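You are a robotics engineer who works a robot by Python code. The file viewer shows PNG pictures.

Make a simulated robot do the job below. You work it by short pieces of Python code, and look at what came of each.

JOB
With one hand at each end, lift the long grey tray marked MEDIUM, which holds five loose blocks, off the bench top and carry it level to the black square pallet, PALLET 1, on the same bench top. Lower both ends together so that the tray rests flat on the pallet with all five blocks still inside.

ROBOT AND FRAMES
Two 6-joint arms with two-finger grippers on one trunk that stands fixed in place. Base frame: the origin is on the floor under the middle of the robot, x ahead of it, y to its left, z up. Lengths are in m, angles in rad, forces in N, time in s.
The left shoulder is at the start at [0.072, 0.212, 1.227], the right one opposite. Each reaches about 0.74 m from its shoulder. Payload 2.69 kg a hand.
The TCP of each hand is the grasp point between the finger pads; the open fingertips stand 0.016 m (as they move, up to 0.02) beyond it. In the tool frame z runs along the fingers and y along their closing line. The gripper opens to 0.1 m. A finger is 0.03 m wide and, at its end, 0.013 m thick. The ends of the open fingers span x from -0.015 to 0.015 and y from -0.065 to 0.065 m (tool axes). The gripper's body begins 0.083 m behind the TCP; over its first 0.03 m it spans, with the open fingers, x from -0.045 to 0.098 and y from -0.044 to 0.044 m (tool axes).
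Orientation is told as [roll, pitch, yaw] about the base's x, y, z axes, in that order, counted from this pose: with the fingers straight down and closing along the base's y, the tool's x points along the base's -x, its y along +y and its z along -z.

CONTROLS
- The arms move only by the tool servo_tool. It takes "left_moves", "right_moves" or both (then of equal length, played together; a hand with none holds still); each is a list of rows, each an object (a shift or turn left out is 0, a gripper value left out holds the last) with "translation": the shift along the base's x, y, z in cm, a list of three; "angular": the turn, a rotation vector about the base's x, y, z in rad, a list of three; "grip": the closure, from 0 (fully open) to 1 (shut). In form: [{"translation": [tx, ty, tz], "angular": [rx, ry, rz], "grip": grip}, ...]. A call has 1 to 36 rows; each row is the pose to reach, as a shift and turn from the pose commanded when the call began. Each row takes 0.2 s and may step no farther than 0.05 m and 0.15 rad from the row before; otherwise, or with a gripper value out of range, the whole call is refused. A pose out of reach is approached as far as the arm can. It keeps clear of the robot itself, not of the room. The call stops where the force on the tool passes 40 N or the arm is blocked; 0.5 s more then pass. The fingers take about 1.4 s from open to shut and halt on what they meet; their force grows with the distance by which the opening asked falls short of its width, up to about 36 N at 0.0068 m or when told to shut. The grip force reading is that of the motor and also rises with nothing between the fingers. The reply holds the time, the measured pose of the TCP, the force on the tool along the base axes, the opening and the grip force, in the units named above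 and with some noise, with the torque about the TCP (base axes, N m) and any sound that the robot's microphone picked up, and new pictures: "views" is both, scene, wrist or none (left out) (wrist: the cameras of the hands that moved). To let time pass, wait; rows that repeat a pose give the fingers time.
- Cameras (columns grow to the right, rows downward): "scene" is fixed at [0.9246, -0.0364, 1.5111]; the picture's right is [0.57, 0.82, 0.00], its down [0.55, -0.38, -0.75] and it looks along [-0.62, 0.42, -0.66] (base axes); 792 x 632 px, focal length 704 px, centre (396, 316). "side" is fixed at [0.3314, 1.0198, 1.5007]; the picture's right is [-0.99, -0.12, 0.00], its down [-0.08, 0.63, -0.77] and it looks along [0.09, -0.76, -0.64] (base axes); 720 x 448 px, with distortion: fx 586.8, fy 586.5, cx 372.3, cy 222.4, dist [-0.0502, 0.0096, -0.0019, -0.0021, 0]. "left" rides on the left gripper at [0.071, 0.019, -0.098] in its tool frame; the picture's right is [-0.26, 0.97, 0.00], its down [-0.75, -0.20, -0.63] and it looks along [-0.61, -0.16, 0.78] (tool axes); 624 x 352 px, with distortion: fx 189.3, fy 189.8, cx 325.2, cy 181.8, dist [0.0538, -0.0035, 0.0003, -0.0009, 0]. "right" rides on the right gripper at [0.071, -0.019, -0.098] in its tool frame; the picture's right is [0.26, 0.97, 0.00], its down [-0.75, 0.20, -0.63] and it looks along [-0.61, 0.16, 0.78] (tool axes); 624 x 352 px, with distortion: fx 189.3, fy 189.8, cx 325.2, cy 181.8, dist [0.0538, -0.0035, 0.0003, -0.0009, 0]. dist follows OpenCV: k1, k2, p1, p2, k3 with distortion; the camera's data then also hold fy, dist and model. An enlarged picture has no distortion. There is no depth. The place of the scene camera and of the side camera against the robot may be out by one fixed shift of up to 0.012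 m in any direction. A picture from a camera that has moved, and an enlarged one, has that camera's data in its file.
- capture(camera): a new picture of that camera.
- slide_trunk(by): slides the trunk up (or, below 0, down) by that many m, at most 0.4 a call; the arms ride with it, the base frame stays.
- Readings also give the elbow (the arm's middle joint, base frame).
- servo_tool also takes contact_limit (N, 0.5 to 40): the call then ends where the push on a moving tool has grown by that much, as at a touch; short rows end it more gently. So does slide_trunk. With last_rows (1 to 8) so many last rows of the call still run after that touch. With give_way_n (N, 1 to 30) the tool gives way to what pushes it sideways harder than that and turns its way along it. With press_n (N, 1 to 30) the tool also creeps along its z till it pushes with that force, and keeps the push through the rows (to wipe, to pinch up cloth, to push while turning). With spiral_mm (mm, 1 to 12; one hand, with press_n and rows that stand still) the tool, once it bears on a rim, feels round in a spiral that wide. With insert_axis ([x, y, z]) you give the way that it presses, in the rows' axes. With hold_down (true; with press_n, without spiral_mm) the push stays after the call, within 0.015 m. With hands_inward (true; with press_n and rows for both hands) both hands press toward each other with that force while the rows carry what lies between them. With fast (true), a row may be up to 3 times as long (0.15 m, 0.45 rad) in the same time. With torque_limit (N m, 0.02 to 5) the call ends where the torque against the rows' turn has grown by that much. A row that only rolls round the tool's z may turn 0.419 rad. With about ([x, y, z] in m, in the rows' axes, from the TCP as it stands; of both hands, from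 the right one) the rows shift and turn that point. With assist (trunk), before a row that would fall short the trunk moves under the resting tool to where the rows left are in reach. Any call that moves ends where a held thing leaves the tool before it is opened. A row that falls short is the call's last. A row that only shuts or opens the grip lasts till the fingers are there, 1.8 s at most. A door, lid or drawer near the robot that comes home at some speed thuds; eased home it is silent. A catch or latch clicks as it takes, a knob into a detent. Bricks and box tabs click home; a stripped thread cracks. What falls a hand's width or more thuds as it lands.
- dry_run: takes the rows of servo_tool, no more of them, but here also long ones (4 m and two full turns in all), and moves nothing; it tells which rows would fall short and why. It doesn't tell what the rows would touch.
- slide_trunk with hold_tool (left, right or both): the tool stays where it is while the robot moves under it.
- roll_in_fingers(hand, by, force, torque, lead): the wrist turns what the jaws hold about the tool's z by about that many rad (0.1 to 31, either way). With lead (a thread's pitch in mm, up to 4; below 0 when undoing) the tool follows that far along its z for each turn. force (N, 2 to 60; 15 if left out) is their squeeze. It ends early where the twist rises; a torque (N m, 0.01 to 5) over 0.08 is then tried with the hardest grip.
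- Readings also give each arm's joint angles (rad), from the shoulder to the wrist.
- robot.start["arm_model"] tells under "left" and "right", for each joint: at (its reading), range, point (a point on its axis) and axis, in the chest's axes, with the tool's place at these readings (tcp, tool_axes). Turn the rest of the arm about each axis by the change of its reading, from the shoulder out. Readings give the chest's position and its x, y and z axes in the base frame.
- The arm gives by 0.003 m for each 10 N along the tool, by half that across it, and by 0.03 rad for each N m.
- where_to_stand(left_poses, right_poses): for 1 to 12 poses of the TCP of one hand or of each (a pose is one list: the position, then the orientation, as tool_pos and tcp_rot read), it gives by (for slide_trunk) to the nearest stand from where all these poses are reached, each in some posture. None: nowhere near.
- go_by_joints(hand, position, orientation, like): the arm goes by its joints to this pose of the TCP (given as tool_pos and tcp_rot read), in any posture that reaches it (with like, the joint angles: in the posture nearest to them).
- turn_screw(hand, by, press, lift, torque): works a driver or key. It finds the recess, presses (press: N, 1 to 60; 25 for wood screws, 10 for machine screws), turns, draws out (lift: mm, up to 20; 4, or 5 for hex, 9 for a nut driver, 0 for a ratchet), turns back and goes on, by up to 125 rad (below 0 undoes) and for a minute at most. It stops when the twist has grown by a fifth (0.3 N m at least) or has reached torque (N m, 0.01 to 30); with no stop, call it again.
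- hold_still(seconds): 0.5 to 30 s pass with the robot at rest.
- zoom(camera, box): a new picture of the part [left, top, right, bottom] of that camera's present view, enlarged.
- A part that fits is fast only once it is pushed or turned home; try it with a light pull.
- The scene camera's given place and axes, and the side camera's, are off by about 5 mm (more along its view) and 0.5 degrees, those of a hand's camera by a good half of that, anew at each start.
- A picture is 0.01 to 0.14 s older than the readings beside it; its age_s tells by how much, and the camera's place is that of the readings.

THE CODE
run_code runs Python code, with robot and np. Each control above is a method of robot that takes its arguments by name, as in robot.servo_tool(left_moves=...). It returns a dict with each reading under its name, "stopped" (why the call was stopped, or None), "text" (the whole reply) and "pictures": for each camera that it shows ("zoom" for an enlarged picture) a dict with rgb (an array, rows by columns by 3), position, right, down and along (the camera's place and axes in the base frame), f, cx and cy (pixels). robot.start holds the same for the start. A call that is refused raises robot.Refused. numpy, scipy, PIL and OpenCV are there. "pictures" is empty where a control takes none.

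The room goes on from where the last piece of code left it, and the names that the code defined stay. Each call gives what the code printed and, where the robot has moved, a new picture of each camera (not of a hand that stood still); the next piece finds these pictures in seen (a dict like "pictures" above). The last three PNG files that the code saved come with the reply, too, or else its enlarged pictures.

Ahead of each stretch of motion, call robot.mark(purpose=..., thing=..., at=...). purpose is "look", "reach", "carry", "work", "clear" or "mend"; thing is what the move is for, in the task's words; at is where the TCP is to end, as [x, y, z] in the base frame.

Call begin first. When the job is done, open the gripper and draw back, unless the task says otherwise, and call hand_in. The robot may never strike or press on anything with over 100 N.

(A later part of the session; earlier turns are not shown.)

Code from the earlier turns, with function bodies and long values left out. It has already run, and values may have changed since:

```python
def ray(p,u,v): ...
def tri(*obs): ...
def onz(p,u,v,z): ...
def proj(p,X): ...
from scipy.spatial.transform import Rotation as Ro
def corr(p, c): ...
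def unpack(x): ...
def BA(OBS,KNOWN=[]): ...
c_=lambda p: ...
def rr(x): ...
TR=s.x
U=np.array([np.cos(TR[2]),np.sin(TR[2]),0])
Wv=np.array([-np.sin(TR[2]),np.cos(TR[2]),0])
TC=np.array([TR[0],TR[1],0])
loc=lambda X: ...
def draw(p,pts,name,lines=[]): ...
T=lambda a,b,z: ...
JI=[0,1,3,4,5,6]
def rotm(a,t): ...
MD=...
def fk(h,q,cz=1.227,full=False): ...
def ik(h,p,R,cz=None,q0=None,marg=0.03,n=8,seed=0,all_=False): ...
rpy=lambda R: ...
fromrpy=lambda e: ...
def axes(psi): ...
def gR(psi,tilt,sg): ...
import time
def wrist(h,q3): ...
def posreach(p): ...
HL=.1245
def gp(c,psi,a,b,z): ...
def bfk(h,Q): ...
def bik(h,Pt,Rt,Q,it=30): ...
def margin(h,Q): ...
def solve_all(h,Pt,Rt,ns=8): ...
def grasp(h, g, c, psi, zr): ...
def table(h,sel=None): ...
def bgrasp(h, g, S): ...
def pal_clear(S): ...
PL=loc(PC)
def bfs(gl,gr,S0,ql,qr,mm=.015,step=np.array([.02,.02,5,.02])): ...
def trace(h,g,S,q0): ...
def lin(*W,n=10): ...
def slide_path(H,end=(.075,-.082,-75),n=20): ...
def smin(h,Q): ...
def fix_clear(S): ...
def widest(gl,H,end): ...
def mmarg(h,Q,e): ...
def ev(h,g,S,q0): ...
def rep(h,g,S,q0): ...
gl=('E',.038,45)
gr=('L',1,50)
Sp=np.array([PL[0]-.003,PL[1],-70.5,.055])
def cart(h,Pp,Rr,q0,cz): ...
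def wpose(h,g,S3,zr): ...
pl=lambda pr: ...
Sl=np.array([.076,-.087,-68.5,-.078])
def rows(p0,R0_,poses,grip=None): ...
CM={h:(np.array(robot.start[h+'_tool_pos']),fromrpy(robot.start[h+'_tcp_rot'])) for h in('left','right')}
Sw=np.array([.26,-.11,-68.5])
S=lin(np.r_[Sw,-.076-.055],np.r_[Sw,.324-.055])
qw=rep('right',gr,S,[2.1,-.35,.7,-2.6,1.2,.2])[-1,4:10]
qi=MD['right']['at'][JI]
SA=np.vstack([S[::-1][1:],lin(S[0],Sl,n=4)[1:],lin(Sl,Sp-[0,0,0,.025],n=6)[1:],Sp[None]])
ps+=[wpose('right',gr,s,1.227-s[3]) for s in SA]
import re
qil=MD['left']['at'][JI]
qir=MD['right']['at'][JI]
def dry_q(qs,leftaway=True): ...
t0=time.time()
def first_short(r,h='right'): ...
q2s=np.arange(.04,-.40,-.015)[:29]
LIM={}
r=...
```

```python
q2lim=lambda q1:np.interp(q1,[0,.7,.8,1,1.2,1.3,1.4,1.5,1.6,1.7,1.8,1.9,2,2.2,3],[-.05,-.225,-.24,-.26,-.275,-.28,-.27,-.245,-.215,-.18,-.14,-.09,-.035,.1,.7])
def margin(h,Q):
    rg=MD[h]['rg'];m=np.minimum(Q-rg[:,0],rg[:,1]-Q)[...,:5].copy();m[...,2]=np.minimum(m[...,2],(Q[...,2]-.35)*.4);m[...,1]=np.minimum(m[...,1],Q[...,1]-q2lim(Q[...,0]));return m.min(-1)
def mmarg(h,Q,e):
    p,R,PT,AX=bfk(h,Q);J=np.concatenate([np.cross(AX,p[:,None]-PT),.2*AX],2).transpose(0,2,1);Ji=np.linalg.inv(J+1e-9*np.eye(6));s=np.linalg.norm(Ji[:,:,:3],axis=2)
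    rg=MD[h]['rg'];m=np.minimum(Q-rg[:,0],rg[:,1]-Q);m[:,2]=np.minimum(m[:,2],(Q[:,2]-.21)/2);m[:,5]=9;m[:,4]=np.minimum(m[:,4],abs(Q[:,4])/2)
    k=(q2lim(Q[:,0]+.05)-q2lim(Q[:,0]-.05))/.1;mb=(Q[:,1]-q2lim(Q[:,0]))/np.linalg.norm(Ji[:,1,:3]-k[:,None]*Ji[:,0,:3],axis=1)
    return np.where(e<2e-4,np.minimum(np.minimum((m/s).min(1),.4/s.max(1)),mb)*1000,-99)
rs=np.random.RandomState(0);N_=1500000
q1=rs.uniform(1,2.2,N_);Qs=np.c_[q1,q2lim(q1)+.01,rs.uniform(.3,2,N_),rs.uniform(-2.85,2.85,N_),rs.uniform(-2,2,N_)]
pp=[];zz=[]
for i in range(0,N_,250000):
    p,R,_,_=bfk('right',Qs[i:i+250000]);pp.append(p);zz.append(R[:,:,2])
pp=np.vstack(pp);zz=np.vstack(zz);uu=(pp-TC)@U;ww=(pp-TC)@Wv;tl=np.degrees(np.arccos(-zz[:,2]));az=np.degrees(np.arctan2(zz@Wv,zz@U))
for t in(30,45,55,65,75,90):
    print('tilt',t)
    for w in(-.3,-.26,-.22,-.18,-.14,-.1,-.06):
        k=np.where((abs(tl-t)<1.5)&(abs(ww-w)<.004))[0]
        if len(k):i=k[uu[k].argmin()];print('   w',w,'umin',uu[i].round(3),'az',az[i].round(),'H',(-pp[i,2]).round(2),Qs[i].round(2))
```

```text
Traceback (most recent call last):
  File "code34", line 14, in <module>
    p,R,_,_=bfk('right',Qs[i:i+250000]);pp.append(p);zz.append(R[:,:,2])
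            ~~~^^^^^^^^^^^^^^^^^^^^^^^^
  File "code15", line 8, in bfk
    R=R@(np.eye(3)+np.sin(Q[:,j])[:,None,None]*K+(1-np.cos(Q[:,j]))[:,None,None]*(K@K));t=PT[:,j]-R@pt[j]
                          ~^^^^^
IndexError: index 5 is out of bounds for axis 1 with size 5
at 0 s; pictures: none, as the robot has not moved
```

```python
Qs=np.c_[Qs,np.zeros(N_)]
pp=[];zz=[]
for i in range(0,N_,250000):
    p,R,_,_=bfk('right',Qs[i:i+250000]);pp.append(p);zz.append(R[:,:,2])
pp=np.vstack(pp);zz=np.vstack(zz);uu=(pp-TC)@U;ww=(pp-TC)@Wv;tl=np.degrees(np.arccos(np.clip(-zz[:,2],-1,1)));az=np.degrees(np.arctan2(zz@Wv,zz@U))
for t in(30,45,55,65,75,90):
    print('tilt',t)
    for w in(-.34,-.3,-.26,-.22,-.18,-.14,-.1,-.06):
        k=np.where((abs(tl-t)<1.5)&(abs(ww-w)<.004))[0]
        if len(k):i=k[uu[k].argmin()];print('   w',w,'umin',uu[i].round(3),'az',az[i].round(),'H',(-pp[i,2]).round(2),Qs[i,:5].round(2))
```

```text
tilt 30
   w -0.34 umin 0.455 az -151.0 H 0.36 [ 1.09 -0.26  0.5   0.4  -1.89]
   w -0.3 umin 0.35 az -153.0 H 0.33 [ 1.15 -0.26  0.31 -2.72  1.75]
   w -0.26 umin 0.325 az 116.0 H -0.18 [ 2.12  0.06  0.61 -2.18  2.  ]
   w -0.22 umin 0.297 az 140.0 H -0.06 [ 1.81 -0.13  0.76 -2.19  1.92]
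   w -0.18 umin 0.321 az 137.0 H 0.07 [ 1.48 -0.24  0.81 -2.45  1.76]
   w -0.14 umin 0.359 az 130.0 H 0.16 [ 1.49 -0.24  0.38 -2.51  1.39]
tilt 45
   w -0.34 umin 0.206 az 161.0 H -0.19 [ 1.93 -0.06  1.5   1.7  -1.92]
   w -0.3 umin 0.225 az 149.0 H -0.13 [ 1.79 -0.13  1.16 -1.87  1.91]
   w -0.26 umin 0.24 az 147.0 H -0.12 [ 1.8  -0.13  1.   -1.93  1.86]
   w -0.22 umin 0.258 az 144.0 H -0.11 [ 1.81 -0.12  0.81 -1.98  1.76]
   w -0.18 umin 0.281 az 140.0 H -0.0 [ 1.52 -0.23  0.92 -2.22  1.67]
   w -0.14 umin 0.306 az 134.0 H 0.04 [ 1.53 -0.23  0.68 -2.27  1.49]
   w -0.1 umin 0.348 az 126.0 H 0.1 [ 1.55 -0.22  0.33 -2.28  1.2 ]
tilt 55
   w -0.34 umin 0.18 az 162.0 H -0.22 [ 1.94 -0.06  1.54  1.7  -1.74]
   w -0.3 umin 0.201 az 140.0 H -0.19 [ 1.88 -0.09  1.22 -1.87  1.73]
   w -0.26 umin 0.218 az 148.0 H -0.17 [ 1.83 -0.12  1.   -1.83  1.69]
   w -0.22 umin 0.239 az 144.0 H -0.14 [ 1.79 -0.13  0.88 -1.91  1.63]
   w -0.18 umin 0.261 az 132.0 H -0.11 [ 1.73 -0.16  0.9  -2.11  1.54]
   w -0.14 umin 0.288 az 141.0 H -0.01 [ 1.59 -0.21  0.61 -2.07  1.45]
   w -0.1 umin 0.319 az 127.0 H 0.05 [ 1.47 -0.24  0.59 -2.23  1.21]
   w -0.06 umin 0.372 az 107.0 H 0.08 [ 1.46 -0.24  0.5  -2.44  0.95]
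tilt 65
   w -0.34 umin 0.162 az 165.0 H -0.27 [ 2.01 -0.02  1.41  1.76 -1.54]
   w -0.3 umin 0.183 az 144.0 H -0.21 [ 1.85 -0.1   1.26 -1.82  1.59]
   w -0.26 umin 0.203 az 137.0 H -0.21 [ 1.86 -0.1   1.13 -1.91  1.53]
   w -0.22 umin 0.221 az 140.0 H -0.18 [ 1.77 -0.14  1.01 -1.91  1.49]
   w -0.18 umin 0.244 az 136.0 H -0.13 [ 1.68 -0.18  0.95 -2.    1.42]
   w -0.14 umin 0.269 az 134.0 H -0.1 [ 1.65 -0.19  0.78 -2.02  1.33]
   w -0.1 umin 0.303 az 126.0 H -0.04 [ 1.57 -0.22  0.67 -2.11  1.16]
   w -0.06 umin 0.346 az 115.0 H -0.02 [ 1.6  -0.2   0.47 -2.17  0.95]
tilt 75
   w -0.34 umin 0.15 az 163.0 H -0.29 [ 1.96 -0.05  1.54  1.67 -1.37]
   w -0.3 umin 0.172 az 135.0 H -0.26 [ 1.89 -0.08  1.37 -1.95  1.43]
   w -0.26 umin 0.191 az 140.0 H -0.24 [ 1.82 -0.12  1.19 -1.87  1.38]
   w -0.22 umin 0.212 az 143.0 H -0.2 [ 1.73 -0.16  1.06 -1.83  1.35]
   w -0.18 umin 0.234 az 137.0 H -0.18 [ 1.73 -0.16  0.94 -1.9   1.28]
   w -0.14 umin 0.262 az 134.0 H -0.12 [ 1.6  -0.2   0.86 -1.95  1.2 ]
   w -0.1 umin 0.294 az 126.0 H -0.08 [ 1.56 -0.22  0.75 -2.04  1.08]
   w -0.06 umin 0.338 az 119.0 H -0.02 [ 1.5  -0.24  0.51 -1.97  0.86]
tilt 90
   w -0.34 umin 0.143 az 169.0 H -0.34 [ 1.95 -0.05  1.47  1.77 -1.13]
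   w -0.3 umin 0.166 az 172.0 H -0.28 [ 1.8  -0.13  1.41  1.81 -1.23]
   w -0.26 umin 0.184 az 138.0 H -0.31 [ 1.89 -0.09  1.16 -1.84  1.12]
   w -0.22 umin 0.207 az 135.0 H -0.28 [ 1.81 -0.12  1.1  -1.88  1.07]
   w -0.18 umin 0.234 az 138.0 H -0.23 [ 1.71 -0.17  0.94 -1.76  1.08]
   w -0.14 umin 0.262 az 132.0 H -0.2 [ 1.66 -0.19  0.87 -1.82  0.99]
   w -0.1 umin 0.298 az 128.0 H -0.14 [ 1.56 -0.22  0.72 -1.79  0.91]
   w -0.06 umin 0.343 az 113.0 H -0.12 [ 1.55 -0.22  0.65 -1.95  0.68]
at 0 s; pictures: none, as the robot has not moved
```

```python
t0=time.time()
def pal_clear(S):
    # distance between tray and pallet rectangles (separating axes, corners rounded a little)
    r=np.radians(S[:,2]);k=np.radians(-3.3);d=S[:,:2]-[.330,-.040];A=[np.c_[np.cos(r),np.sin(r)],np.c_[-np.sin(r),np.cos(r)]];Bx=[np.tile([np.cos(k),np.sin(k)],(len(S),1)),np.tile([-np.sin(k),np.cos(k)],(len(S),1))]
    dot=lambda a,b:abs((a*b).sum(1))
    return np.max([dot(d,n)-.127*dot(A[0],n)-.0775*dot(A[1],n)-.12*dot(Bx[0],n)-.12*dot(Bx[1],n) for n in A+Bx],0)
B3=np.array([[u,w,d] for u in np.arange(.06,.22,.01) for w in np.arange(-.25,-.14,.01) for d in np.arange(-85,-29,5)]);B3=B3[pal_clear(B3)>.008]
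SB=np.array([np.r_[b,H] for b in B3 for H in np.arange(-.26,.05,.02)]);print(len(SB))
RB={}
for t in(40,45,50,55,60,65):
    Q,m_=ev('right',('L',1,t),SB,[1.8,-.13,1.0,-2.1,1.6,0]);RB[t]=(Q,m_)
    for H in(-.22,-.18,-.14,-.1,-.06,-.02):
        k=np.where((m_>5)&(abs(SB[:,3]-H)<1e-3))[0]
        if len(k):i=k[(SB[k,1]+m_[k]/1000).argmax()];print(t,SB[i].round(3),m_[i].round(1),Q[i].round(2),len(k))
print(time.time()-t0)
```

```text
15152
40 [  0.17  -0.25 -50.    -0.18] 21.4 [ 2.01  0.04  0.85 -1.98  1.94 -0.24] 9
40 [  0.16  -0.24 -50.    -0.14] 19.9 [ 1.89 -0.04  1.   -2.05  1.94 -0.2 ] 25
40 [  0.17  -0.24 -40.    -0.1 ] 27.3 [ 1.79 -0.07  0.91 -2.04  1.9  -0.47] 34
40 [  0.17  -0.24 -40.    -0.06] 27.6 [ 1.65 -0.13  1.06 -2.12  1.92 -0.46] 32
40 [  0.18  -0.24 -30.    -0.02] 26.3 [ 1.61 -0.15  0.86 -2.11  1.87 -0.77] 22
45 [  0.17  -0.25 -50.    -0.22] 17.8 [ 2.09  0.09  0.73 -1.92  1.86 -0.28] 9
45 [  0.17  -0.25 -50.    -0.18] 38.8 [ 1.94  0.04  0.97 -1.95  1.89 -0.19] 35
45 [  0.17  -0.25 -45.    -0.14] 45.0 [ 1.81 -0.01  1.04 -1.97  1.88 -0.28] 57
45 [  0.17  -0.24 -40.    -0.1 ] 39.8 [ 1.72 -0.07  1.   -2.01  1.85 -0.44] 63
45 [  0.19  -0.25 -35.    -0.06] 47.9 [ 1.6  -0.08  1.03 -2.01  1.87 -0.58] 52
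45 [  0.19  -0.25 -30.    -0.02] 47.2 [ 1.52 -0.13  0.99 -2.05  1.86 -0.74] 35
50 [  0.17  -0.25 -50.    -0.22] 37.1 [ 2.01  0.09  0.87 -1.89  1.81 -0.21] 36
50 [  0.17  -0.25 -50.    -0.18] 53.0 [ 1.87  0.04  1.08 -1.94  1.83 -0.15] 75
50 [  0.17  -0.25 -45.    -0.14] 56.7 [ 1.75 -0.01  1.13 -1.95  1.83 -0.25] 98
50 [  0.17  -0.24 -40.    -0.1 ] 49.1 [ 1.66 -0.07  1.08 -1.98  1.8  -0.42] 87
50 [  0.19  -0.25 -35.    -0.06] 56.1 [ 1.53 -0.08  1.09 -1.97  1.82 -0.57] 68
50 [  0.19  -0.25 -35.    -0.02] 54.6 [ 1.4  -0.13  1.19 -2.05  1.84 -0.6 ] 43
55 [  0.16  -0.24 -50.    -0.22] 40.8 [ 1.97  0.07  0.94 -1.9   1.72 -0.18] 82
55 [  0.16  -0.24 -50.    -0.18] 51.8 [ 1.82  0.01  1.14 -1.95  1.75 -0.13] 128
55 [  0.16  -0.23 -40.    -0.14] 44.5 [ 1.75 -0.05  0.97 -1.91  1.69 -0.43] 135
55 [  0.17  -0.24 -40.    -0.1 ] 55.7 [ 1.59 -0.08  1.16 -1.96  1.74 -0.41] 110
55 [  0.18  -0.25 -35.    -0.06] 59.1 [ 1.47 -0.1   1.17 -1.96  1.77 -0.55] 76
55 [  0.18  -0.24 -30.    -0.02] 48.1 [ 1.43 -0.15  1.03 -1.98  1.74 -0.76] 45
60 [  0.16  -0.24 -50.    -0.22] 54.6 [ 1.9   0.06  1.06 -1.89  1.66 -0.14] 140
60 [  0.16  -0.24 -50.    -0.18] 61.0 [ 1.76  0.01  1.23 -1.95  1.69 -0.1 ] 177
60 [  0.16  -0.23 -40.    -0.14] 52.7 [ 1.68 -0.06  1.05 -1.89  1.64 -0.41] 162
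60 [  0.17  -0.24 -40.    -0.1 ] 59.4 [ 1.53 -0.09  1.23 -1.94  1.68 -0.4 ] 124
60 [  0.18  -0.25 -35.    -0.06] 61.3 [ 1.41 -0.11  1.22 -1.93  1.71 -0.55] 80
60 [  0.18  -0.24 -30.    -0.02] 48.3 [ 1.37 -0.16  1.07 -1.94  1.69 -0.77] 43
65 [  0.15  -0.23 -50.    -0.22] 52.0 [ 1.85  0.03  1.11 -1.91  1.58 -0.13] 196
65 [  0.16  -0.24 -50.    -0.18] 65.5 [ 1.7   0.    1.32 -1.95  1.62 -0.09] 216
65 [  0.16  -0.23 -40.    -0.14] 57.5 [ 1.62 -0.07  1.13 -1.88  1.58 -0.4 ] 179
65 [  0.17  -0.24 -40.    -0.1 ] 60.4 [ 1.46 -0.1   1.29 -1.92  1.62 -0.4 ] 124
65 [  0.18  -0.24 -30.    -0.06] 53.8 [ 1.43 -0.12  1.04 -1.83  1.62 -0.74] 75
65 [  0.2   -0.25 -30.    -0.02] 58.0 [ 1.29 -0.12  1.13 -1.86  1.67 -0.79] 33
3.124211311340332
at 0 s; pictures: none, as the robot has not moved
```

```python
t0=time.time()
L_=[]
for d in np.arange(-85,-34,5):
    for w in np.arange(-.235,-.15,.005):
        us=np.arange(.05,.25,.001);c=pal_clear(np.c_[us,np.full(len(us),w),np.full(len(us),d)]);L_.append([us[c>.010].max(),w,d])
B3=np.array(L_);SB=np.array([np.r_[b,H] for b in B3 for H in np.arange(-.26,.03,.01)])
for t in(45,50,55,60,65):
    Q,m_=ev('right',('L',1,t),SB,[1.8,-.13,1.0,-2.1,1.6,0]);RB[t]=(Q,m_)
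    for d in(-80,-70,-60,-50):
        k=np.where((m_>5)&(SB[:,2]==d))[0]
        if len(k):
            k=k[SB[k,1]>SB[k,1].max()-1e-4];i=k[m_[k].argmax()];print(t,SB[i].round(3),m_[i].round(1),Q[i].round(2),SB[k,3].min().round(2),SB[k,3].max().round(2))
K=np.where((np.max([RB[t][1] for t in(45,50,55,60)],0)>5)&(SB[:,1]>-.222))[0];print(len(K))
GL=[('E',b,t) for b in(-.04,0,.05) for t in(-15,0,15,30,45,60)]+[('L',s,t) for s in(-1,1) for t in(-60,-45,-30,-15,0,15,30)]
LL={}
for g in GL:
    Q,mm=solve_all('left',*bgrasp('left',g,SB[K]),10);m2=mmarg('left',Q.reshape(-1,6),np.where(mm.ravel()>-5,0,1)).reshape(mm.shape);LL[g]=(Q,m2);k=m2.max(1)>8
    if k.any():i,j=np.unravel_index(m2.argmax(),m2.shape);print(g,k.sum(),'wmax',SB[K][k,1].max().round(3),SB[K][i].round(3),m2.max().round(),Q[i,j].round(2))
print(time.time()-t0)
```

```text
45 [  0.143  -0.225 -60.     -0.15 ] 6.2 [ 1.88 -0.08  1.2  -2.15  1.92  0.07] -0.16 -0.13
45 [  0.141  -0.215 -50.     -0.12 ] 6.7 [ 1.81 -0.12  1.05 -2.12  1.83 -0.2 ] -0.13 -0.1
50 [  0.138  -0.215 -60.     -0.16 ] 7.6 [ 1.86 -0.09  1.21 -2.16  1.84  0.07] -0.19 -0.13
50 [  0.136  -0.21  -50.     -0.13 ] 10.2 [ 1.78 -0.12  1.09 -2.1   1.76 -0.19] -0.17 -0.1
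55 [  0.138  -0.23  -70.     -0.21 ] 5.6 [ 2.   -0.02  1.32 -2.18  1.89  0.34] -0.21 -0.19
55 [  0.132  -0.205 -60.     -0.17 ] 7.1 [ 1.85 -0.09  1.23 -2.17  1.76  0.07] -0.2 -0.15
55 [  0.128  -0.2   -50.     -0.15 ] 7.8 [ 1.81 -0.12  1.05 -2.08  1.66 -0.2 ] -0.17 -0.12
60 [  0.134  -0.22  -70.     -0.22 ] 5.8 [ 1.98 -0.03  1.34 -2.21  1.82  0.34] -0.23 -0.2
60 [  0.126  -0.195 -60.     -0.19 ] 5.6 [ 1.87 -0.09  1.2  -2.17  1.66  0.07] -0.2 -0.17
60 [  0.124  -0.195 -50.     -0.16 ] 10.0 [ 1.78 -0.12  1.09 -2.07  1.58 -0.19] -0.19 -0.13
65 [  0.13  -0.21 -70.    -0.24] 5.0 [ 2.   -0.02  1.32 -2.24  1.73  0.33] -0.24 -0.23
65 [  0.123  -0.19  -60.     -0.2  ] 7.7 [ 1.85 -0.09  1.24 -2.18  1.59  0.07] -0.23 -0.18
65 [  0.116  -0.185 -50.     -0.18 ] 5.2 [ 1.81 -0.12  1.05 -2.05  1.48 -0.2 ] -0.18 -0.18
496
('E', -0.04, -15) 15 wmax -0.21 [  0.147  -0.22  -40.     -0.04 ] 14.0 [ 0.26  2.38  1.82  2.51 -1.88 -2.78]
('E', -0.04, 0) 39 wmax -0.195 [  0.141  -0.215 -50.     -0.09 ] 17.0 [ 0.39  2.4   1.69  2.45 -1.85 -3.02]
('E', -0.04, 15) 87 wmax -0.195 [  0.138  -0.22  -65.     -0.14 ] 23.0 [ 0.27  2.31  1.09 -0.82  1.92 -0.6 ]
('E', -0.04, 30) 156 wmax -0.195 [  0.131  -0.205 -65.     -0.18 ] 35.0 [ 0.38  2.25  0.95 -0.79  1.88 -0.64]
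('E', -0.04, 45) 90 wmax -0.2 [  0.146  -0.22  -45.     -0.25 ] 47.0 [ 0.78  2.33  1.12 -0.94  1.82 -0.15]
('E', -0.04, 60) 9 wmax -0.21 [  0.135  -0.215 -65.     -0.26 ] 22.0 [ 0.87  2.09  0.99 -0.88  1.72 -0.45]
('E', 0, -15) 22 wmax -0.21 [  0.147  -0.22  -40.     -0.02 ] 34.0 [-0.14  2.35  1.35 -0.81  1.86 -0.11]
('E', 0, 0) 109 wmax -0.2 [  0.145  -0.22  -50.     -0.06 ] 44.0 [ 0.07  2.31  1.32 -0.85  1.81 -0.25]
('E', 0, 15) 229 wmax -0.195 [  0.143  -0.22  -55.     -0.12 ] 48.0 [ 0.25  2.31  1.22 -0.83  1.79 -0.35]
('E', 0, 30) 250 wmax -0.195 [  0.145  -0.22  -50.     -0.19 ] 47.0 [ 0.43  2.33  1.12 -0.82  1.77 -0.28]
('E', 0, 45) 141 wmax -0.195 [  0.146  -0.22  -45.     -0.24 ] 47.0 [ 0.65  2.33  1.14 -0.9   1.68 -0.15]
('E', 0, 60) 21 wmax -0.21 [  0.138  -0.22  -65.     -0.26 ] 31.0 [ 0.65  2.16  1.05 -0.7   1.53 -0.47]
('E', 0.05, -15) 8 wmax -0.21 [  0.146  -0.22  -35.     -0.01 ] 22.0 [-0.4   2.47  1.17 -0.64  1.77 -0.18]
('E', 0.05, 0) 79 wmax -0.2 [  0.146  -0.22  -35.     -0.02 ] 47.0 [-0.03  2.28  1.37 -0.87  1.67  0.02]
('E', 0.05, 15) 209 wmax -0.195 [  0.145  -0.22  -50.     -0.06 ] 48.0 [ 0.11  2.27  1.37 -0.84  1.55 -0.21]
('E', 0.05, 30) 299 wmax -0.195 [  0.138  -0.215 -60.     -0.14 ] 49.0 [ 0.15  2.32  1.17 -0.65  1.52 -0.48]
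('E', 0.05, 45) 231 wmax -0.195 [  0.145  -0.22  -50.     -0.22 ] 48.0 [ 0.4   2.33  1.13 -0.74  1.48 -0.28]
('E', 0.05, 60) 65 wmax -0.2 [  0.138  -0.22  -65.     -0.26 ] 41.0 [ 0.35  2.28  1.06 -0.45  1.33 -0.57]
('L', -1, -45) 9 wmax -0.2 [  0.132  -0.205 -55.     -0.11 ] 11.0 [ 0.54  2.49  1.91 -1.35  1.88  1.54]
('L', -1, -30) 36 wmax -0.195 [  0.138  -0.22  -65.     -0.14 ] 16.0 [ 0.51  2.48  1.59 -1.17  1.89  1.19]
('L', -1, -15) 14 wmax -0.2 [  0.143  -0.22  -55.     -0.09 ] 11.0 [ 0.66  2.42  2.07  2.36 -1.86 -1.28]
('L', -1, 0) 8 wmax -0.205 [  0.14  -0.22 -60.    -0.11] 13.0 [ 0.49  2.45  1.72  2.53 -1.91 -1.58]
('L', 1, 0) 21 wmax -0.21 [  0.146  -0.22  -35.     -0.01 ] 27.0 [-0.21  2.44  1.38 -0.68  1.51  1.57]
('L', 1, 15) 60 wmax -0.205 [  0.146  -0.22  -35.     -0.01 ] 49.0 [-0.22  2.3   1.3  -0.55  1.57  1.48]
('L', 1, 30) 52 wmax -0.205 [  0.147  -0.22  -40.     -0.03 ] 48.0 [-0.4   2.32  1.12 -0.23  1.69  1.24]
12.265447854995728
at 0 s; pictures: none, as the robot has not moved
```

```python
E4=np.eye(4,dtype=int);D4=np.vstack([E4,-E4]+[s*E4[i]+t*E4[j] for i in range(4) for j in range(i) for s in(-1,1) for t in(-1,1)])
STEP=np.array([.02,.02,5,.02])
def bfs2(arms,S0,q0,org,valid,mm=4,step=STEP):
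    idx=np.round((S0-org)/step).astype(int);fr=[(tuple(i),[q[n] for q in q0],None) for n,i in enumerate(idx)];vis={};ok={}
    while fr:
        S=np.array([f[0] for f in fr])*step+org;k=valid(S);Qn=[];M=np.full(len(S),99.)
        for n,(h,g) in enumerate(arms):
            a0=np.array([f[1][n] for f in fr]);a,e=bik(h,*bgrasp(h,g,S),a0,8);M=np.minimum(M,mmarg(h,a,e))
            k&=(abs((a-a0+np.pi)%(2*np.pi)-np.pi).max(1)<.6)&(smin(h,a)*smin(h,a0)>0);Qn.append(a)
        k&=M>mm;nf=[]
        for i in np.where(k)[0]:
            ok[fr[i][0]]=([q[i] for q in Qn],M[i])
            for n in map(tuple,D4+fr[i][0]):
                if n not in vis and n not in ok:vis[n]=1;nf.append((n,[q[i] for q in Qn],None))
        fr=nf
    return ok
t0=time.time();orgP=np.array([PL[0],PL[1],0,0])
for t in(58,):
  gr=('L',1,t);Qr,mr=ev('right',gr,SB[K],[1.8,-.13,1.0,-2.1,1.6,0])
  for g in GL:
    Q,m2=LL[g];sm=smin('left',Q.reshape(-1,6)).reshape(m2.shape)
    for s6 in(1,-1):
      for sg in(1,-1):
        mk=np.where((Q[...,4]*s6>0)&(sm*sg>0),m2,-99);j=mk.argmax(1);k=np.where((mk.max(1)>5)&(mr>5))[0]
        if not len(k):continue
        ok=bfs2([('left',g),('right',gr)],SB[K][k],[Q[k,j[k]],Qr[k]],orgP,lambda S:(S[:,1]>-.3)&(S[:,0]<.4))
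        if not ok:continue
        I=np.array(list(ok));dd=np.hypot(I[:,0],I[:,1]);J=I[dd==dd.min()]
        print(g,s6,sg,len(k),len(ok),dd.min().round(1),J.min(0),J.max(0),ok[tuple(J[0])][0][0].round(2))
print(time.time()-t0)
```

```text
('E', -0.04, -15) -1 -1 22 197 9.2 [-7 -6 -7  3] [-7 -6 -6  7] [-0.27  2.53  1.79  2.56 -1.4  -2.93]
('E', -0.04, 0) 1 1 4 3064 5.0 [-4 -3 -9  3] [-4 -3 -9  6] [-0.64  2.53  1.21 -0.46  1.29 -0.4 ]
('E', -0.04, 0) -1 -1 51 440 7.2 [-6 -4 -8  2] [-6 -4 -8  7] [-0.24  2.53  1.7   2.51 -1.24 -3.04]
('E', -0.04, 15) 1 1 46 4909 3.2 [ -3  -1 -11   2] [ -3  -1 -11   7] [-0.76  2.55  1.03 -0.19  1.15 -0.75]
('E', -0.04, 15) -1 -1 74 977 5.0 [-4 -3 -9  3] [-4 -3 -9  6] [-0.26  2.51  1.81  2.45 -0.87 -3.05]
('E', -0.04, 30) 1 1 118 6713 1.4 [ -1  -1 -12  -1] [ -1  -1 -12   7] [-0.66  2.55  1.05 -0.02  1.05 -0.87]
('E', -0.04, 30) -1 -1 80 1646 3.2 [ -1  -3 -10   8] [ -1  -3 -10   8] [-0.64  2.47  2.07  1.33 -0.13 -2.13]
('E', -0.04, 45) 1 1 60 7326 0.0 [  0   0 -13   0] [  0   0 -13   4] [-0.75  2.51  1.2   0.4   0.77 -1.3 ]
('E', -0.04, 45) -1 -1 40 1743 2.0 [  0  -2 -11   4] [  0  -2 -11   4] [-0.44  2.37  2.01  1.48 -0.09 -2.39]
('E', -0.04, 60) 1 1 2 6726 0.0 [  0   0 -14  -4] [  0   0 -13   4] [-0.71  2.49  1.11  0.67  0.88 -1.5 ]
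('E', 0, -15) 1 1 25 1147 8.5 [-6 -6 -7  2] [-6 -6 -7  6] [-0.6   2.55  1.19 -0.51  1.59 -0.21]
('E', 0, -15) -1 -1 3 134 10.6 [-8 -8 -6  2] [-7 -7 -5  6] [-0.24  2.53  1.71  2.58 -1.48 -2.88]
('E', 0, 0) 1 1 103 2279 6.4 [-5 -4 -8  2] [-5 -4 -8  7] [-0.61  2.54  1.15 -0.45  1.36 -0.33]
('E', 0, 0) -1 -1 35 346 8.6 [-7 -5 -7  2] [-7 -5 -7  5] [-0.25  2.53  1.69  2.52 -1.24 -2.97]
('E', 0, 15) 1 1 212 3957 4.5 [ -4  -2 -10   3] [ -4  -2 -10   6] [-0.75  2.55  1.12 -0.23  1.05 -0.63]
('E', 0, 15) -1 -1 75 754 6.4 [-5 -4 -8  4] [-5 -4 -8  5] [-0.3   2.51  1.87  2.38 -0.79 -2.91]
('E', 0, 30) 1 1 205 5666 2.8 [ -2  -2 -11   0] [ -2  -2 -11   7] [-0.61  2.54  1.18 -0.11  0.91 -0.73]
('E', 0, 30) -1 -1 89 1433 4.5 [-2 -4 -9  6] [-2 -4 -9  9] [-0.47  2.52  2.09  1.69 -0.26 -2.31]
('E', 0, 45) 1 1 99 6413 1.4 [ -1  -1 -12  -1] [ -1  -1 -12   4] [-0.65  2.51  1.25  0.25  0.71 -1.09]
('E', 0, 45) -1 -1 55 1784 3.2 [ -1  -3 -10   2] [ -1  -3 -10   4] [-0.29  2.41  2.03  1.63 -0.23 -2.39]
('E', 0, 60) 1 1 9 5827 1.0 [ -1  -1 -13  -4] [  0   0 -12   1] [-0.61  2.53  1.3   0.66  0.66 -1.45]
('E', 0, 60) 1 -1 2 18650 0.0 [  0   0 -17  -5] [  0   0 -13  13] [ 1.43  1.09  0.42 -1.86  1.52 -0.93]
('E', 0, 60) -1 1 3 16619 0.0 [  0   0 -17  -6] [  0   0 -13  13] [ 1.42  1.03  0.94  1.25 -1.63  2.71]
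('E', 0, 60) -1 -1 3 2019 2.8 [ -2  -2 -12  -2] [ -2  -2 -11   7] [ 0.02  2.13  1.93  1.78 -0.38 -2.77]
('E', 0.05, -15) 1 1 11 638 9.9 [-7 -7 -6  4] [-7 -7 -6  5] [-0.74  2.55  1.18 -0.45  1.48 -0.18]
('E', 0.05, 0) 1 1 83 1443 8.5 [-6 -6 -7  1] [-6 -6 -7  8] [-0.56  2.55  1.15 -0.47  1.41 -0.22]
('E', 0.05, 0) -1 -1 5 200 10.6 [-8 -8 -6  1] [-7 -7 -5  7] [-0.19  2.53  1.67  2.52 -1.31 -2.87]
('E', 0.05, 15) 1 1 204 2718 6.4 [-5 -5 -9  2] [-4 -4 -8  7] [-0.6   2.52  1.21 -0.39  1.07 -0.34]
('E', 0.05, 15) -1 -1 44 529 8.5 [-6 -6 -7  3] [-6 -6 -7  7] [-0.23  2.52  1.89  2.35 -0.85 -2.77]
('E', 0.05, 30) 1 1 257 4239 4.5 [ -4  -2 -10   1] [ -4  -2 -10   5] [-0.72  2.55  1.12 -0.04  0.87 -0.73]
('E', 0.05, 30) -1 1 9 8199 0.0 [  0   0 -14   2] [  0   0 -13  12] [ 1.45  0.74  0.59  0.67 -1.69  2.66]
('E', 0.05, 30) -1 -1 80 1139 5.8 [-3 -5 -8  8] [-3 -5 -8  9] [-0.69  2.53  2.03  1.03 -0.15 -1.65]
('E', 0.05, 45) 1 1 174 5090 2.8 [ -2  -2 -11   1] [ -2  -2 -11   1] [-0.7   2.55  1.4   0.37  0.48 -1.14]
('E', 0.05, 45) 1 -1 25 18518 0.0 [  0   0 -15   0] [  0   0 -13  13] [ 1.29  0.98  0.56 -2.13  1.48 -0.71]
('E', 0.05, 45) -1 1 25 14798 0.0 [  0   0 -16  -2] [  0   0 -13  13] [ 1.49  0.83  0.71  0.89 -1.65  2.65]
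('E', 0.05, 45) -1 -1 75 1694 4.1 [-1 -4 -9  3] [-1 -4 -9  3] [-0.51  2.51  1.95  0.88 -0.1  -1.55]
('E', 0.05, 60) 1 1 40 4706 2.2 [ -2  -1 -12  -2] [ -2  -1 -12  -1] [-0.68  2.54  1.4   0.89  0.51 -1.66]
('E', 0.05, 60) 1 -1 31 21707 0.0 [  0   0 -16  -4] [  0   0 -13  13] [ 1.4   1.01  0.45 -1.93  1.39 -0.85]
('E', 0.05, 60) -1 1 20 19515 0.0 [  0   0 -17  -5] [  0   0 -13  13] [ 1.53  0.9   0.69  1.1  -1.53  2.58]
('E', 0.05, 60) -1 -1 19 1914 3.6 [ -2  -3 -10  -1] [ -2  -3 -10  -1] [-0.31  2.29  1.9   0.9  -0.09 -1.79]
('L', -1, -45) 1 1 20 18 11.4 [ -9  -7 -12  -7] [-9 -7 -9 -3] [ 0.44  2.53  1.79 -1.35  1.79  1.47]
('L', -1, -30) 1 1 66 518 6.3 [ -6  -2 -12   0] [ -6  -2 -11   2] [-0.24  2.54  1.5  -1.1   1.24  1.33]
('L', -1, -30) -1 -1 3 9 11.4 [ -9  -7 -11  -5] [-9 -7 -8 -3] [ 0.56  2.45  2.22  2.12 -1.79 -1.15]
('L', -1, -15) -1 -1 33 188 7.2 [ -6  -4 -10   3] [-6 -4 -8  8] [-0.08  2.49  2.14  2.1  -1.15 -1.17]
('L', -1, 0) -1 -1 16 387 6.4 [-5 -4 -9  3] [-5 -4 -8  7] [-0.09  2.49  2.    2.42 -1.15 -1.23]
('L', 1, 0) 1 1 25 695 9.9 [-7 -7 -6  1] [-7 -7 -6  6] [-0.48  2.55  1.26 -0.5   1.38  1.52]
('L', 1, 15) 1 1 64 1534 8.6 [-7 -7 -7  2] [-5 -5 -6  7] [-0.62  2.54  1.24 -0.19  1.31  1.38]
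('L', 1, 30) 1 1 54 2097 8.1 [-4 -7 -6  1] [-4 -7 -6  7] [-0.7   2.51  1.17  0.08  1.4   1.25]
('L', 1, 30) -1 1 2 3680 5.1 [ -1  -5 -10  11] [-1 -5 -9 12] [ 1.06  0.63  0.68  1.   -1.93 -1.68]
48.395341873168945
at 0 s; pictures: none, as the robot has not moved
```

```python
def umax(w,d,cl=.012):
    us=np.arange(-.05,.25,.001);c=pal_clear(np.c_[us,np.full(len(us),w),np.full(len(us),d)]);return us[c>cl].max()
def branch(g,S,s6,sg,ns=14):
    Q,mm=solve_all('left',*bgrasp('left',g,S),ns);m2=mmarg('left',Q.reshape(-1,6),np.where(mm.ravel()>-5,0,1)).reshape(mm.shape);sm=smin('left',Q.reshape(-1,6)).reshape(m2.shape)
    mk=np.where((Q[...,4]*s6>0)&(sm*sg>0),m2,-99);j=mk.argmax(1);return Q[np.arange(len(S)),j],mk.max(1)
ws=np.arange(-.06,-.221,-.02);Hs=np.arange(.32,-.27,-.03)
for g in(('E',.05,48),('E',.05,58)):
    print(g,ws.round(2));Ms=[]
    for d in(-60,-68,-76):
        S=np.array([[umax(w,d),w,d,H] for H in Hs for w in ws]);Ms.append(branch(g,S,1,-1)[1].reshape(len(Hs),-1))
    for i,H in enumerate(Hs):print(f'{H:5.2f}',' | '.join(' '.join(f'{v:2.0f}' if v>0 else ' .' for v in M[i]) for M in Ms))
for g in[('E',.05,t) for t in(45,50,55,60)]:
    Ql,ml=branch(g,SB[K],1,-1)
    for t in(50,55,60,65):
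        m_=np.minimum(ml,RB[t][1][K]);i=m_.argmax();print(g,t,SB[K][i].round(3),m_[i].round(1),Ql[i].round(2),RB[t][0][K][i].round(2))
```

```text
('E', 0.05, 48) [-0.06 -0.08 -0.1  -0.12 -0.14 -0.16 -0.18 -0.2  -0.22]
 0.32 20 35 52 59 65 60 54 47 41 | 10 25 42 55 61 67 67 61 55 |  1 15 31 47 57 63 68 72 68
 0.29 29 44 55 61 55 48 42 39 33 | 17 34 51 58 64 65 57 51 47 |  8 23 40 54 60 65 70 65 59
 0.26 35 50 56 48 39 32 26 19 14 | 24 41 54 60 59 50 43 37 32 | 14 30 47 56 62 67 59 52 45
 0.23 41 50 41 30 19 10  .  .  . | 29 46 55 54 43 33  . 17  9 | 19 36 52 58 62 54 44 35 27
 0.20 44 38 24  6  .  .  .  .  . | 33 49 48 38 25 10  .  .  . | 23 40 53 56 50 38 25 12  .
 0.17 38 23  .  .  .  .  .  .  . | 35 44 36 20  .  .  .  .  . | 26 42 51 47 35 19  .  .  .
 0.14 30  4  .  .  .  .  .  .  . | 36 37 23  .  .  .  .  .  . | 27 43 45 37 19  .  .  .  .
 0.11 21  .  .  .  .  .  .  .  . | 35 30  7  .  .  .  .  .  . | 26 42 39 26  .  .  .  .  .
 0.08 14  .  .  .  .  .  .  .  . | 33 24  .  .  .  .  .  .  . | 24 40 34 18  .  .  .  .  .
 0.05 10  .  .  .  .  .  .  .  . | 30 20  .  .  .  .  .  .  . | 21 37 31 12  .  .  .  .  .
 0.02 11  .  .  .  .  .  .  .  . | 26 20  .  .  .  .  .  .  . | 17 33 31 14  .  .  .  .  .
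-0.01 16  .  .  .  .  .  .  .  . | 20 23  .  .  .  .  .  .  . | 12 27  . 20  .  .  .  .  .
-0.04 20  .  .  .  .  .  .  .  . | 14 26 15  .  .  .  .  .  . |  6 20 33 27  .  .  .  .  .
-0.07 16 15  .  .  .  .  .  .  . |  7 21 24  6  .  .  .  .  . |  . 13 27 32 23  .  .  .  .
-0.10  8 20 14  .  .  .  .  .  . |  . 12 27 24 10  .  .  .  . |  .  4 18 30 32 24  .  .  .
-0.13  . 11 23 19  .  .  .  .  . |  .  3 17 22 24 21  .  .  . |  .  .  8 12 16 20 24 20  .
-0.16  .  0 14 11 14 15 12  .  . |  .  .  6  1  5 10 14 16 15 |  .  .  .  .  .  .  4  9 13
-0.19  .  .  2  .  .  .  .  .  0 |  .  .  .  .  .  .  .  .  . |  .  .  .  .  .  .  .  .  .
-0.22  .  .  .  .  .  .  .  .  . |  .  .  .  .  .  .  .  .  . |  .  .  .  .  .  .  .  .  .
-0.25  .  .  .  .  .  .  .  .  . |  .  .  .  .  .  .  .  .  . |  .  .  .  .  .  .  .  .  .
('E', 0.05, 58) [-0.06 -0.08 -0.1  -0.12 -0.14 -0.16 -0.18 -0.2  -0.22]
 0.32 16 30 47 55 61 62 54 47 40 |  4 19 35 51 57 63 68 64 57 |  .  8 23 39 53 59 64 69 73
 0.29 25 40 51 57 55 47 41 36 32 | 13 28 45 54 60 65 58 51 46 |  2 17 33 49 56 62 67 67 60
 0.26 33 47 52 47 37 30 25 18 14 | 20 37 51 56 59 50 42 36 32 |  9 25 42 53 59 64 60 52 45
 0.23 40 47 39 28 17  8  .  .  . | 27 43 52 52 42 32 24 18 13 | 16 32 48 55 60 53 43 35 28
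 0.20 44 35 21  5  .  .  .  .  . | 32 47 48 35 23 10  .  .  . | 21 37 50 55 48 36 25 14  .
 0.17 37 19  .  .  .  .  .  .  . | 35 45 32 17  .  .  .  .  . | 24 41 51 45 31 16  .  .  .
 0.14 24  .  .  .  .  .  .  .  . | 37 33 16  .  .  .  .  .  . | 26 43 44 31 13  .  .  .  .
 0.11 10  .  .  .  .  .  .  .  . | 35 22  .  .  .  .  .  .  . | 27 42 35 17  .  .  .  .  .
 0.08  .  .  .  .  .  .  .  .  . | 29 10  .  .  .  .  .  .  . | 26 37 26  .  .  .  .  .  .
 0.05  .  .  .  .  .  .  .  .  . | 25  .  .  .  .  .  .  .  . | 24 33 20  .  .  .  .  .  .
 0.02  .  .  .  .  .  .  .  .  . | 23  .  .  .  .  .  .  .  . | 21 31 17  .  .  .  .  .  .
-0.01  .  .  .  .  .  .  .  .  . | 22  .  .  .  .  .  .  .  . | 17 30  .  .  .  .  .  .  .
-0.04  .  .  .  .  .  .  .  .  . | 21  7  .  .  .  .  .  .  . | 12 26 22  .  .  .  .  .  .
-0.07  9  .  .  .  .  .  .  .  . | 14 17  .  .  .  .  .  .  . |  5 20 26 11  .  .  .  .  .
-0.10 17  .  .  .  .  .  .  .  . |  7 21 12  .  .  .  .  .  . |  . 12 26 23  .  .  .  .  .
-0.13  9 16  .  .  .  .  .  .  . |  . 12 23 11  .  .  .  .  . |  .  4 17 30 23  .  .  .  .
-0.16  .  . 18  .  .  .  .  .  . |  .  . 17 26 18  .  .  .  . |  .  .  7 21 32 27 16  .  .
-0.19  .  1 15 23 18  .  .  .  . |  .  .  6 20 27 27 20  1  . |  .  .  .  9 19 22 25 27 21
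-0.22  .  .  3 18 17 17 18 18 17 |  .  .  .  7 12 12 14 17 18 |  .  .  .  .  0  1  5 10 13
-0.25  .  .  .  4  .  .  .  .  . |  .  .  .  .  .  .  .  .  . |  .  .  .  .  .  .  .  .  .
('E', 0.05, 45) 50 [  0.14  -0.22 -60.    -0.16] 9.8 [ 1.1   1.71  1.31 -1.4   1.87 -0.12] [ 1.86 -0.08  1.24 -2.15  1.85  0.08]
('E', 0.05, 45) 55 [  0.135  -0.21  -60.     -0.16 ] 9.9 [ 1.11  1.7   1.27 -1.43  1.88 -0.17] [ 1.81 -0.1   1.29 -2.18  1.78  0.09]
('E', 0.05, 45) 60 [  0.138  -0.22  -65.     -0.15 ] 10.0 [ 1.03  1.7   1.31 -1.33  1.82 -0.19] [ 1.71 -0.14  1.56 -2.29  1.84  0.24]
('E', 0.05, 45) 65 [  0.138  -0.22  -65.     -0.15 ] 10.3 [ 1.03  1.7   1.31 -1.33  1.82 -0.19] [ 1.65 -0.16  1.65 -2.32  1.8   0.24]
('E', 0.05, 50) 50 [  0.14  -0.22 -60.    -0.18] 10.5 [ 1.1   1.74  1.3  -1.36  1.8  -0.13] [ 1.93 -0.05  1.15 -2.11  1.83  0.07]
('E', 0.05, 50) 55 [  0.14  -0.22 -60.    -0.18] 12.3 [ 1.1   1.74  1.3  -1.36  1.8  -0.13] [ 1.86 -0.05  1.26 -2.12  1.79  0.1 ]
('E', 0.05, 50) 60 [  0.138  -0.22  -65.     -0.17 ] 14.5 [ 1.02  1.74  1.29 -1.28  1.74 -0.21] [ 1.78 -0.1   1.48 -2.24  1.82  0.24]
('E', 0.05, 50) 65 [  0.138  -0.22  -65.     -0.17 ] 14.5 [ 1.02  1.74  1.29 -1.28  1.74 -0.21] [ 1.72 -0.12  1.58 -2.28  1.77  0.25]
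('E', 0.05, 55) 50 [  0.14  -0.22 -60.    -0.2 ] 7.6 [ 1.11  1.77  1.29 -1.33  1.73 -0.13] [ 2.   -0.01  1.05 -2.08  1.81  0.04]
('E', 0.05, 55) 55 [  0.138  -0.215 -60.     -0.2  ] 14.6 [ 1.12  1.76  1.26 -1.35  1.74 -0.15] [ 1.94 -0.03  1.14 -2.1   1.75  0.07]
('E', 0.05, 55) 60 [  0.138  -0.22  -65.     -0.2  ] 18.0 [ 1.19  1.68  1.24 -1.37  1.8  -0.2 ] [ 1.89 -0.04  1.36 -2.18  1.78  0.24]
('E', 0.05, 55) 65 [  0.135  -0.215 -65.     -0.2  ] 18.0 [ 1.2   1.67  1.21 -1.38  1.81 -0.22] [ 1.83 -0.06  1.44 -2.22  1.72  0.25]
('E', 0.05, 60) 50 [  0.138  -0.22  -65.     -0.21 ] -1.3 [ 0.93  1.85  1.27 -1.11  1.53 -0.25] [ 2.04 -0.01  1.09 -2.12  1.85  0.16]
('E', 0.05, 60) 55 [  0.143  -0.22  -55.     -0.23 ] 14.0 [ 1.27  1.74  1.29 -1.46  1.77 -0.05] [ 2.04  0.04  0.91 -1.98  1.7  -0.1 ]
('E', 0.05, 60) 60 [  0.138  -0.215 -60.     -0.23 ] 19.0 [ 1.31  1.68  1.21 -1.47  1.8  -0.15] [ 1.98  0.01  1.11 -2.06  1.67  0.07]
('E', 0.05, 60) 65 [  0.138  -0.22  -65.     -0.22 ] 21.9 [ 1.21  1.69  1.22 -1.35  1.73 -0.2 ] [ 1.89 -0.02  1.38 -2.17  1.71  0.25]
at 0 s; pictures: none, as the robot has not moved
```

```python
t0=time.time()
AR=.089
def bgrasp(h,g,S):
    kind,o,t=g;t=np.radians(t);s=1 if h=='right' else -1;ps=TR[2]+np.radians(S[:,2]);zz=np.zeros(len(S))
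    u=np.c_[np.cos(ps),np.sin(ps),zz];w=np.c_[-np.sin(ps),np.cos(ps),zz];c=TC+S[:,:1]*U+S[:,1:2]*Wv
    if kind=='E':p=c+s*HL*u+o*w;z=np.sin(t)*w;y=u
    else:p=c+s*AR*u+o*.075*w;z=-s*np.sin(t)*u;y=w
    p[:,2]=.003-S[:,3];z=z+[0,0,-np.cos(t)];return p,np.stack([np.cross(y,z),y,z],2)
ws=np.arange(-.06,-.236,-.005);ds=np.arange(-86,-49,2.);Hs=np.r_[np.arange(.324,-.06,-.02),np.arange(-.076,-.26,-.005)]
B3=np.array([[umax(w,d,.012),w,d] for w in ws for d in ds]);sh=(len(ws),len(ds))
gr=('L',1,59)
MRr=np.array([ev('right',gr,np.c_[B3,np.full(len(B3),H)],[1.8,-.13,1.2,-2.1,1.7,0])[1] if H<-.07 else np.full(len(B3),-99.) for H in Hs]).reshape(-1,*sh)
from scipy.ndimage import maximum_filter
def spread(V,M):
    while True:
        Vn=np.minimum(maximum_filter(V,3,mode='nearest'),M)
        if (Vn==V).all():return V
        V=Vn
MAPS={}
for t in(44,48,52,56,60):
    g=('E',.04,t);M=[]
    for H in Hs:
        best=np.full(len(B3),-99.)
        for q0 in([[0,1.2,1,-1.1,1,-1.2]] if H>.1 else [[.3,1.6,1,-1,1.4,-.9],[1.1,1.6,1.1,-1.4,1.8,-.4]]):
            Q,m_=ev('left',g,np.c_[B3,np.full(len(B3),H)],q0);best=np.maximum(best,np.where((smin('left',Q)<0)&(Q[:,4]>0),m_,-99))
        M.append(best)
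    M=np.array(M).reshape(-1,*sh);MAPS[t]=M;i1=20
    V1=M[:i1+1].min(0);k=np.unravel_index(V1.argmax(),sh);V=spread(V1,M[i1]);best=(-99,)
    for i2 in range(i1+1,len(Hs)):
        V2=np.minimum(V,M[i1:i2+1].min(0));k2=np.unravel_index(M[i1:i2+1].min(0).argmax(),sh);V3=np.minimum(spread(V2,M[i2]),MRr[i2]);k3=np.unravel_index(V3.argmax(),sh)
        if V3.max()>best[0]:best=(V3.max().round(1),Hs[i2].round(3),ws[k2[0]].round(3),ds[k2[1]],V2.max().round(1),ws[k3[0]].round(3),ds[k3[1]])
    print(t,Hs[i1].round(3),'P1',ws[k[0]].round(3),ds[k[1]],V1.max().round(1),[float(b) for b in best])
print(time.time()-t0)
```

```text
44 -0.076 P1 -0.105 -76.0 26.8 [5.5, -0.151, -0.08, -56.0, 5.5, -0.22, -64.0]
48 -0.076 P1 -0.125 -84.0 30.1 [4.8, -0.166, -0.095, -64.0, 4.8, -0.22, -66.0]
52 -0.076 P1 -0.125 -86.0 31.5 [4.4, -0.181, -0.105, -70.0, 4.4, -0.235, -70.0]
56 -0.076 P1 -0.125 -86.0 27.1 [2.8, -0.201, -0.115, -74.0, 2.8, -0.215, -66.0]
60 -0.076 P1 -0.125 -86.0 22.4 [0.8, -0.221, -0.13, -80.0, 0.8, -0.205, -64.0]
31.757330417633057
at 0 s; pictures: none, as the robot has not moved
```

```python
t0=time.time()
def mleft(g,S):
    q0=np.where(S[:,3:4]>.1,[0,1.2,1,-1.1,1,-1.2],np.where(S[:,3:4]>-.05,[.4,1.4,.9,-1.1,1.4,-1.],[1.1,1.55,1.0,-1.5,1.8,-.5]))
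    q0=np.where(S[:,:1]>.2,[1.1,1.2,.9,-1.6,1.6,-.6],q0)
    Q,e=bik('left',*bgrasp('left',g,S),q0,20);return Q,np.where((smin('left',Q)<0)&(Q[:,4]>0),mmarg('left',Q,e),-99)
mright=lambda g,S:ev('right',g,S,[1.7,-.1,1.1,-2.2,1.6,0])
def cem(f,x,s,it=22,n=160,seed=0):
    rs=np.random.RandomState(seed);x=np.array(x,float);Cv=np.diag(np.array(s,float)**2);best=(-1e9,x)
    for i in range(it):
        X=rs.multivariate_normal(x,Cv,n);X[0]=best[1];v=f(X);o=np.argsort(-v)[:20];best=(v[o[0]],X[o[0]].copy());d=X[o]-x;Cv=.5*Cv+.5*d.T@d/20;x=X[o].mean(0)
    return best
def segs(W,ns):
    return np.concatenate([W[:,i,None]+np.linspace(0,1,n)[None,:,None]*(W[:,i+1]-W[:,i])[:,None] for i,n in enumerate(ns)],1)
OPT={}
for t in(44,47,50,57):
    g=('E',.04,t)
    def f(X):
        n=len(X);W=np.stack([np.c_[X[:,:3],np.full(n,.2)],X[:,:4],np.c_[X[:,4:7],X[:,3]],X[:,4:8],np.c_[X[:,8:11],X[:,7]]],1);S=segs(W,[9,5,3,5]);F=S.reshape(-1,4)
        m=mleft(g,F)[1].reshape(n,-1);mr=mright(gr,W[:,-1])[1];c=pal_clear(F).reshape(n,-1).min(1)
        mm=np.c_[m,mr];return mm.min(1)+.1*np.minimum(mm,25).mean(1)-2000*np.maximum(0,.013-c)-2000*np.maximum(0,-.218-X[:,9])
    h=-.16-(t-47)*.0045
    v,x=cem(f,[.09,-.11,-76,h+.045,.11,-.17,-72,h,.134,-.216,-64],[.004,.008,2,.008,.004,.008,2,.006,.003,.003,1.5]);OPT[t]=x;print(t,v.round(1),x.round(3),mleft(g,np.r_[x[8:],x[7]][None]),mright(gr,np.r_[x[8:],x[7]][None])[1])
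print(time.time()-t0)
```

```text
44 6.3 [  0.081  -0.09  -68.598  -0.126   0.119  -0.19  -69.655  -0.151   0.134  -0.217 -63.787] (array([[ 0.91091958,  1.81661483,  1.29702392, -1.22113426,  1.75758826, -0.23150803]]), array([6.19768797])) [5.08943233]
47 8.1 [  0.088  -0.096 -71.294  -0.139   0.118  -0.187 -69.851  -0.164   0.134  -0.218 -64.574] (array([[ 0.93791318,  1.81450649,  1.27955853, -1.20960357,  1.73827149, -0.2434941 ]]), array([6.88200208])) [6.84434419]
50 9.3 [  0.095  -0.104 -74.585  -0.149   0.114  -0.181 -70.617  -0.177   0.134  -0.218 -65.107] (array([[ 0.96709815,  1.81028805,  1.26193318, -1.20326846,  1.71972986, -0.25200645]]), array([7.88300545])) [7.95253538]
57 11.4 [  0.106  -0.122 -82.058  -0.17    0.115  -0.183 -74.333  -0.209   0.133  -0.218 -64.726] (array([[ 1.06714526,  1.79389541,  1.22338511, -1.22581377,  1.69459747, -0.24316196]]), array([10.16801538])) [9.73613015]
9.233542442321777
at 0 s; pictures: none, as the robot has not moved
```

```python
t0=time.time()
def bgrasp(h,g,S):
    kind,o,t=g[:3];t=np.radians(t);s=1 if h=='right' else -1;ps=TR[2]+np.radians(S[:,2]);zz=np.zeros(len(S))
    ln=np.radians(g[3] if len(g)>3 else 0)*np.ones(len(S));ln=ln[:,None]
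    u=np.c_[np.cos(ps),np.sin(ps),zz];w=np.c_[-np.sin(ps),np.cos(ps),zz];c=TC+S[:,:1]*U+S[:,1:2]*Wv
    if kind=='E':p=c+s*HL*u+o*w;z=np.sin(t)*w;y=u;inw=-s
    else:p=c+s*AR*u+o*.075*w;z=-s*np.sin(t)*u;y=w;inw=-o
    p[:,2]=.003-S[:,3];z=z+[0,0,-np.cos(t)];z,y=z*np.cos(ln)+inw*y*np.sin(ln),y*np.cos(ln)-inw*z*np.sin(ln)
    return p,np.stack([np.cross(y,z),y,z],2)
OPT={}
for ll,lr in((4,0),(0,4),(4,4),(7,7)):
  gr=('L',1,59,lr)
  for t in(42,48):
    g=('E',.04,t,ll)
    def f(X):
        n=len(X);W=np.stack([np.c_[X[:,:3],np.full(n,.2)],X[:,:4],np.c_[X[:,4:7],X[:,3]],X[:,4:8],np.c_[X[:,8:11],X[:,7]]],1);S=segs(W,[9,5,3,5]);F=S.reshape(-1,4)
        m=mleft(g,F)[1].reshape(n,-1);mr=mright(gr,W[:,-1])[1];c=pal_clear(F).reshape(n,-1).min(1)
        mm=np.c_[m,mr];return mm.min(1)+.1*np.minimum(mm,25).mean(1)-2000*np.maximum(0,.013-c)-2000*np.maximum(0,-.215-X[:,9])
    h=-.16-(t-47)*.0045
    v,x=cem(f,[.09,-.11,-73,h+.035,.11,-.17,-70,h,.134,-.214,-64],[.004,.008,2,.008,.004,.008,2,.006,.003,.003,1.5],it=30);OPT[t,ll,lr]=x;print(ll,lr,t,v.round(1),x.round(3))
print(time.time()-t0)
```

```text
4 0 42 1.8 [  0.065  -0.083 -62.531  -0.108   0.117  -0.184 -68.027  -0.138   0.133  -0.215 -63.157]
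4 0 48 5.8 [  0.083  -0.097 -68.18   -0.133   0.114  -0.178 -68.346  -0.163   0.133  -0.215 -64.583]
0 4 42 7.3 [  0.072  -0.084 -65.801  -0.118   0.11   -0.168 -64.831  -0.14    0.133  -0.215 -64.399]
0 4 48 10.1 [  0.091  -0.1   -72.692  -0.14    0.115  -0.18  -69.907  -0.165   0.132  -0.215 -66.154]
4 4 42 3.1 [  0.082  -0.101 -66.609  -0.1     0.116  -0.181 -69.219  -0.133   0.132  -0.215 -65.162]
4 4 48 7.6 [  0.085  -0.098 -68.681  -0.129   0.113  -0.173 -68.198  -0.159   0.131  -0.215 -66.517]
7 7 42 3.0 [  0.081  -0.106 -65.116  -0.091   0.116  -0.182 -69.377  -0.126   0.132  -0.215 -66.268]
7 7 48 7.0 [  0.079  -0.097 -65.982  -0.117   0.118  -0.185 -71.468  -0.151   0.131  -0.215 -67.957]
25.222853660583496
at 0 s; pictures: none, as the robot has not moved
```

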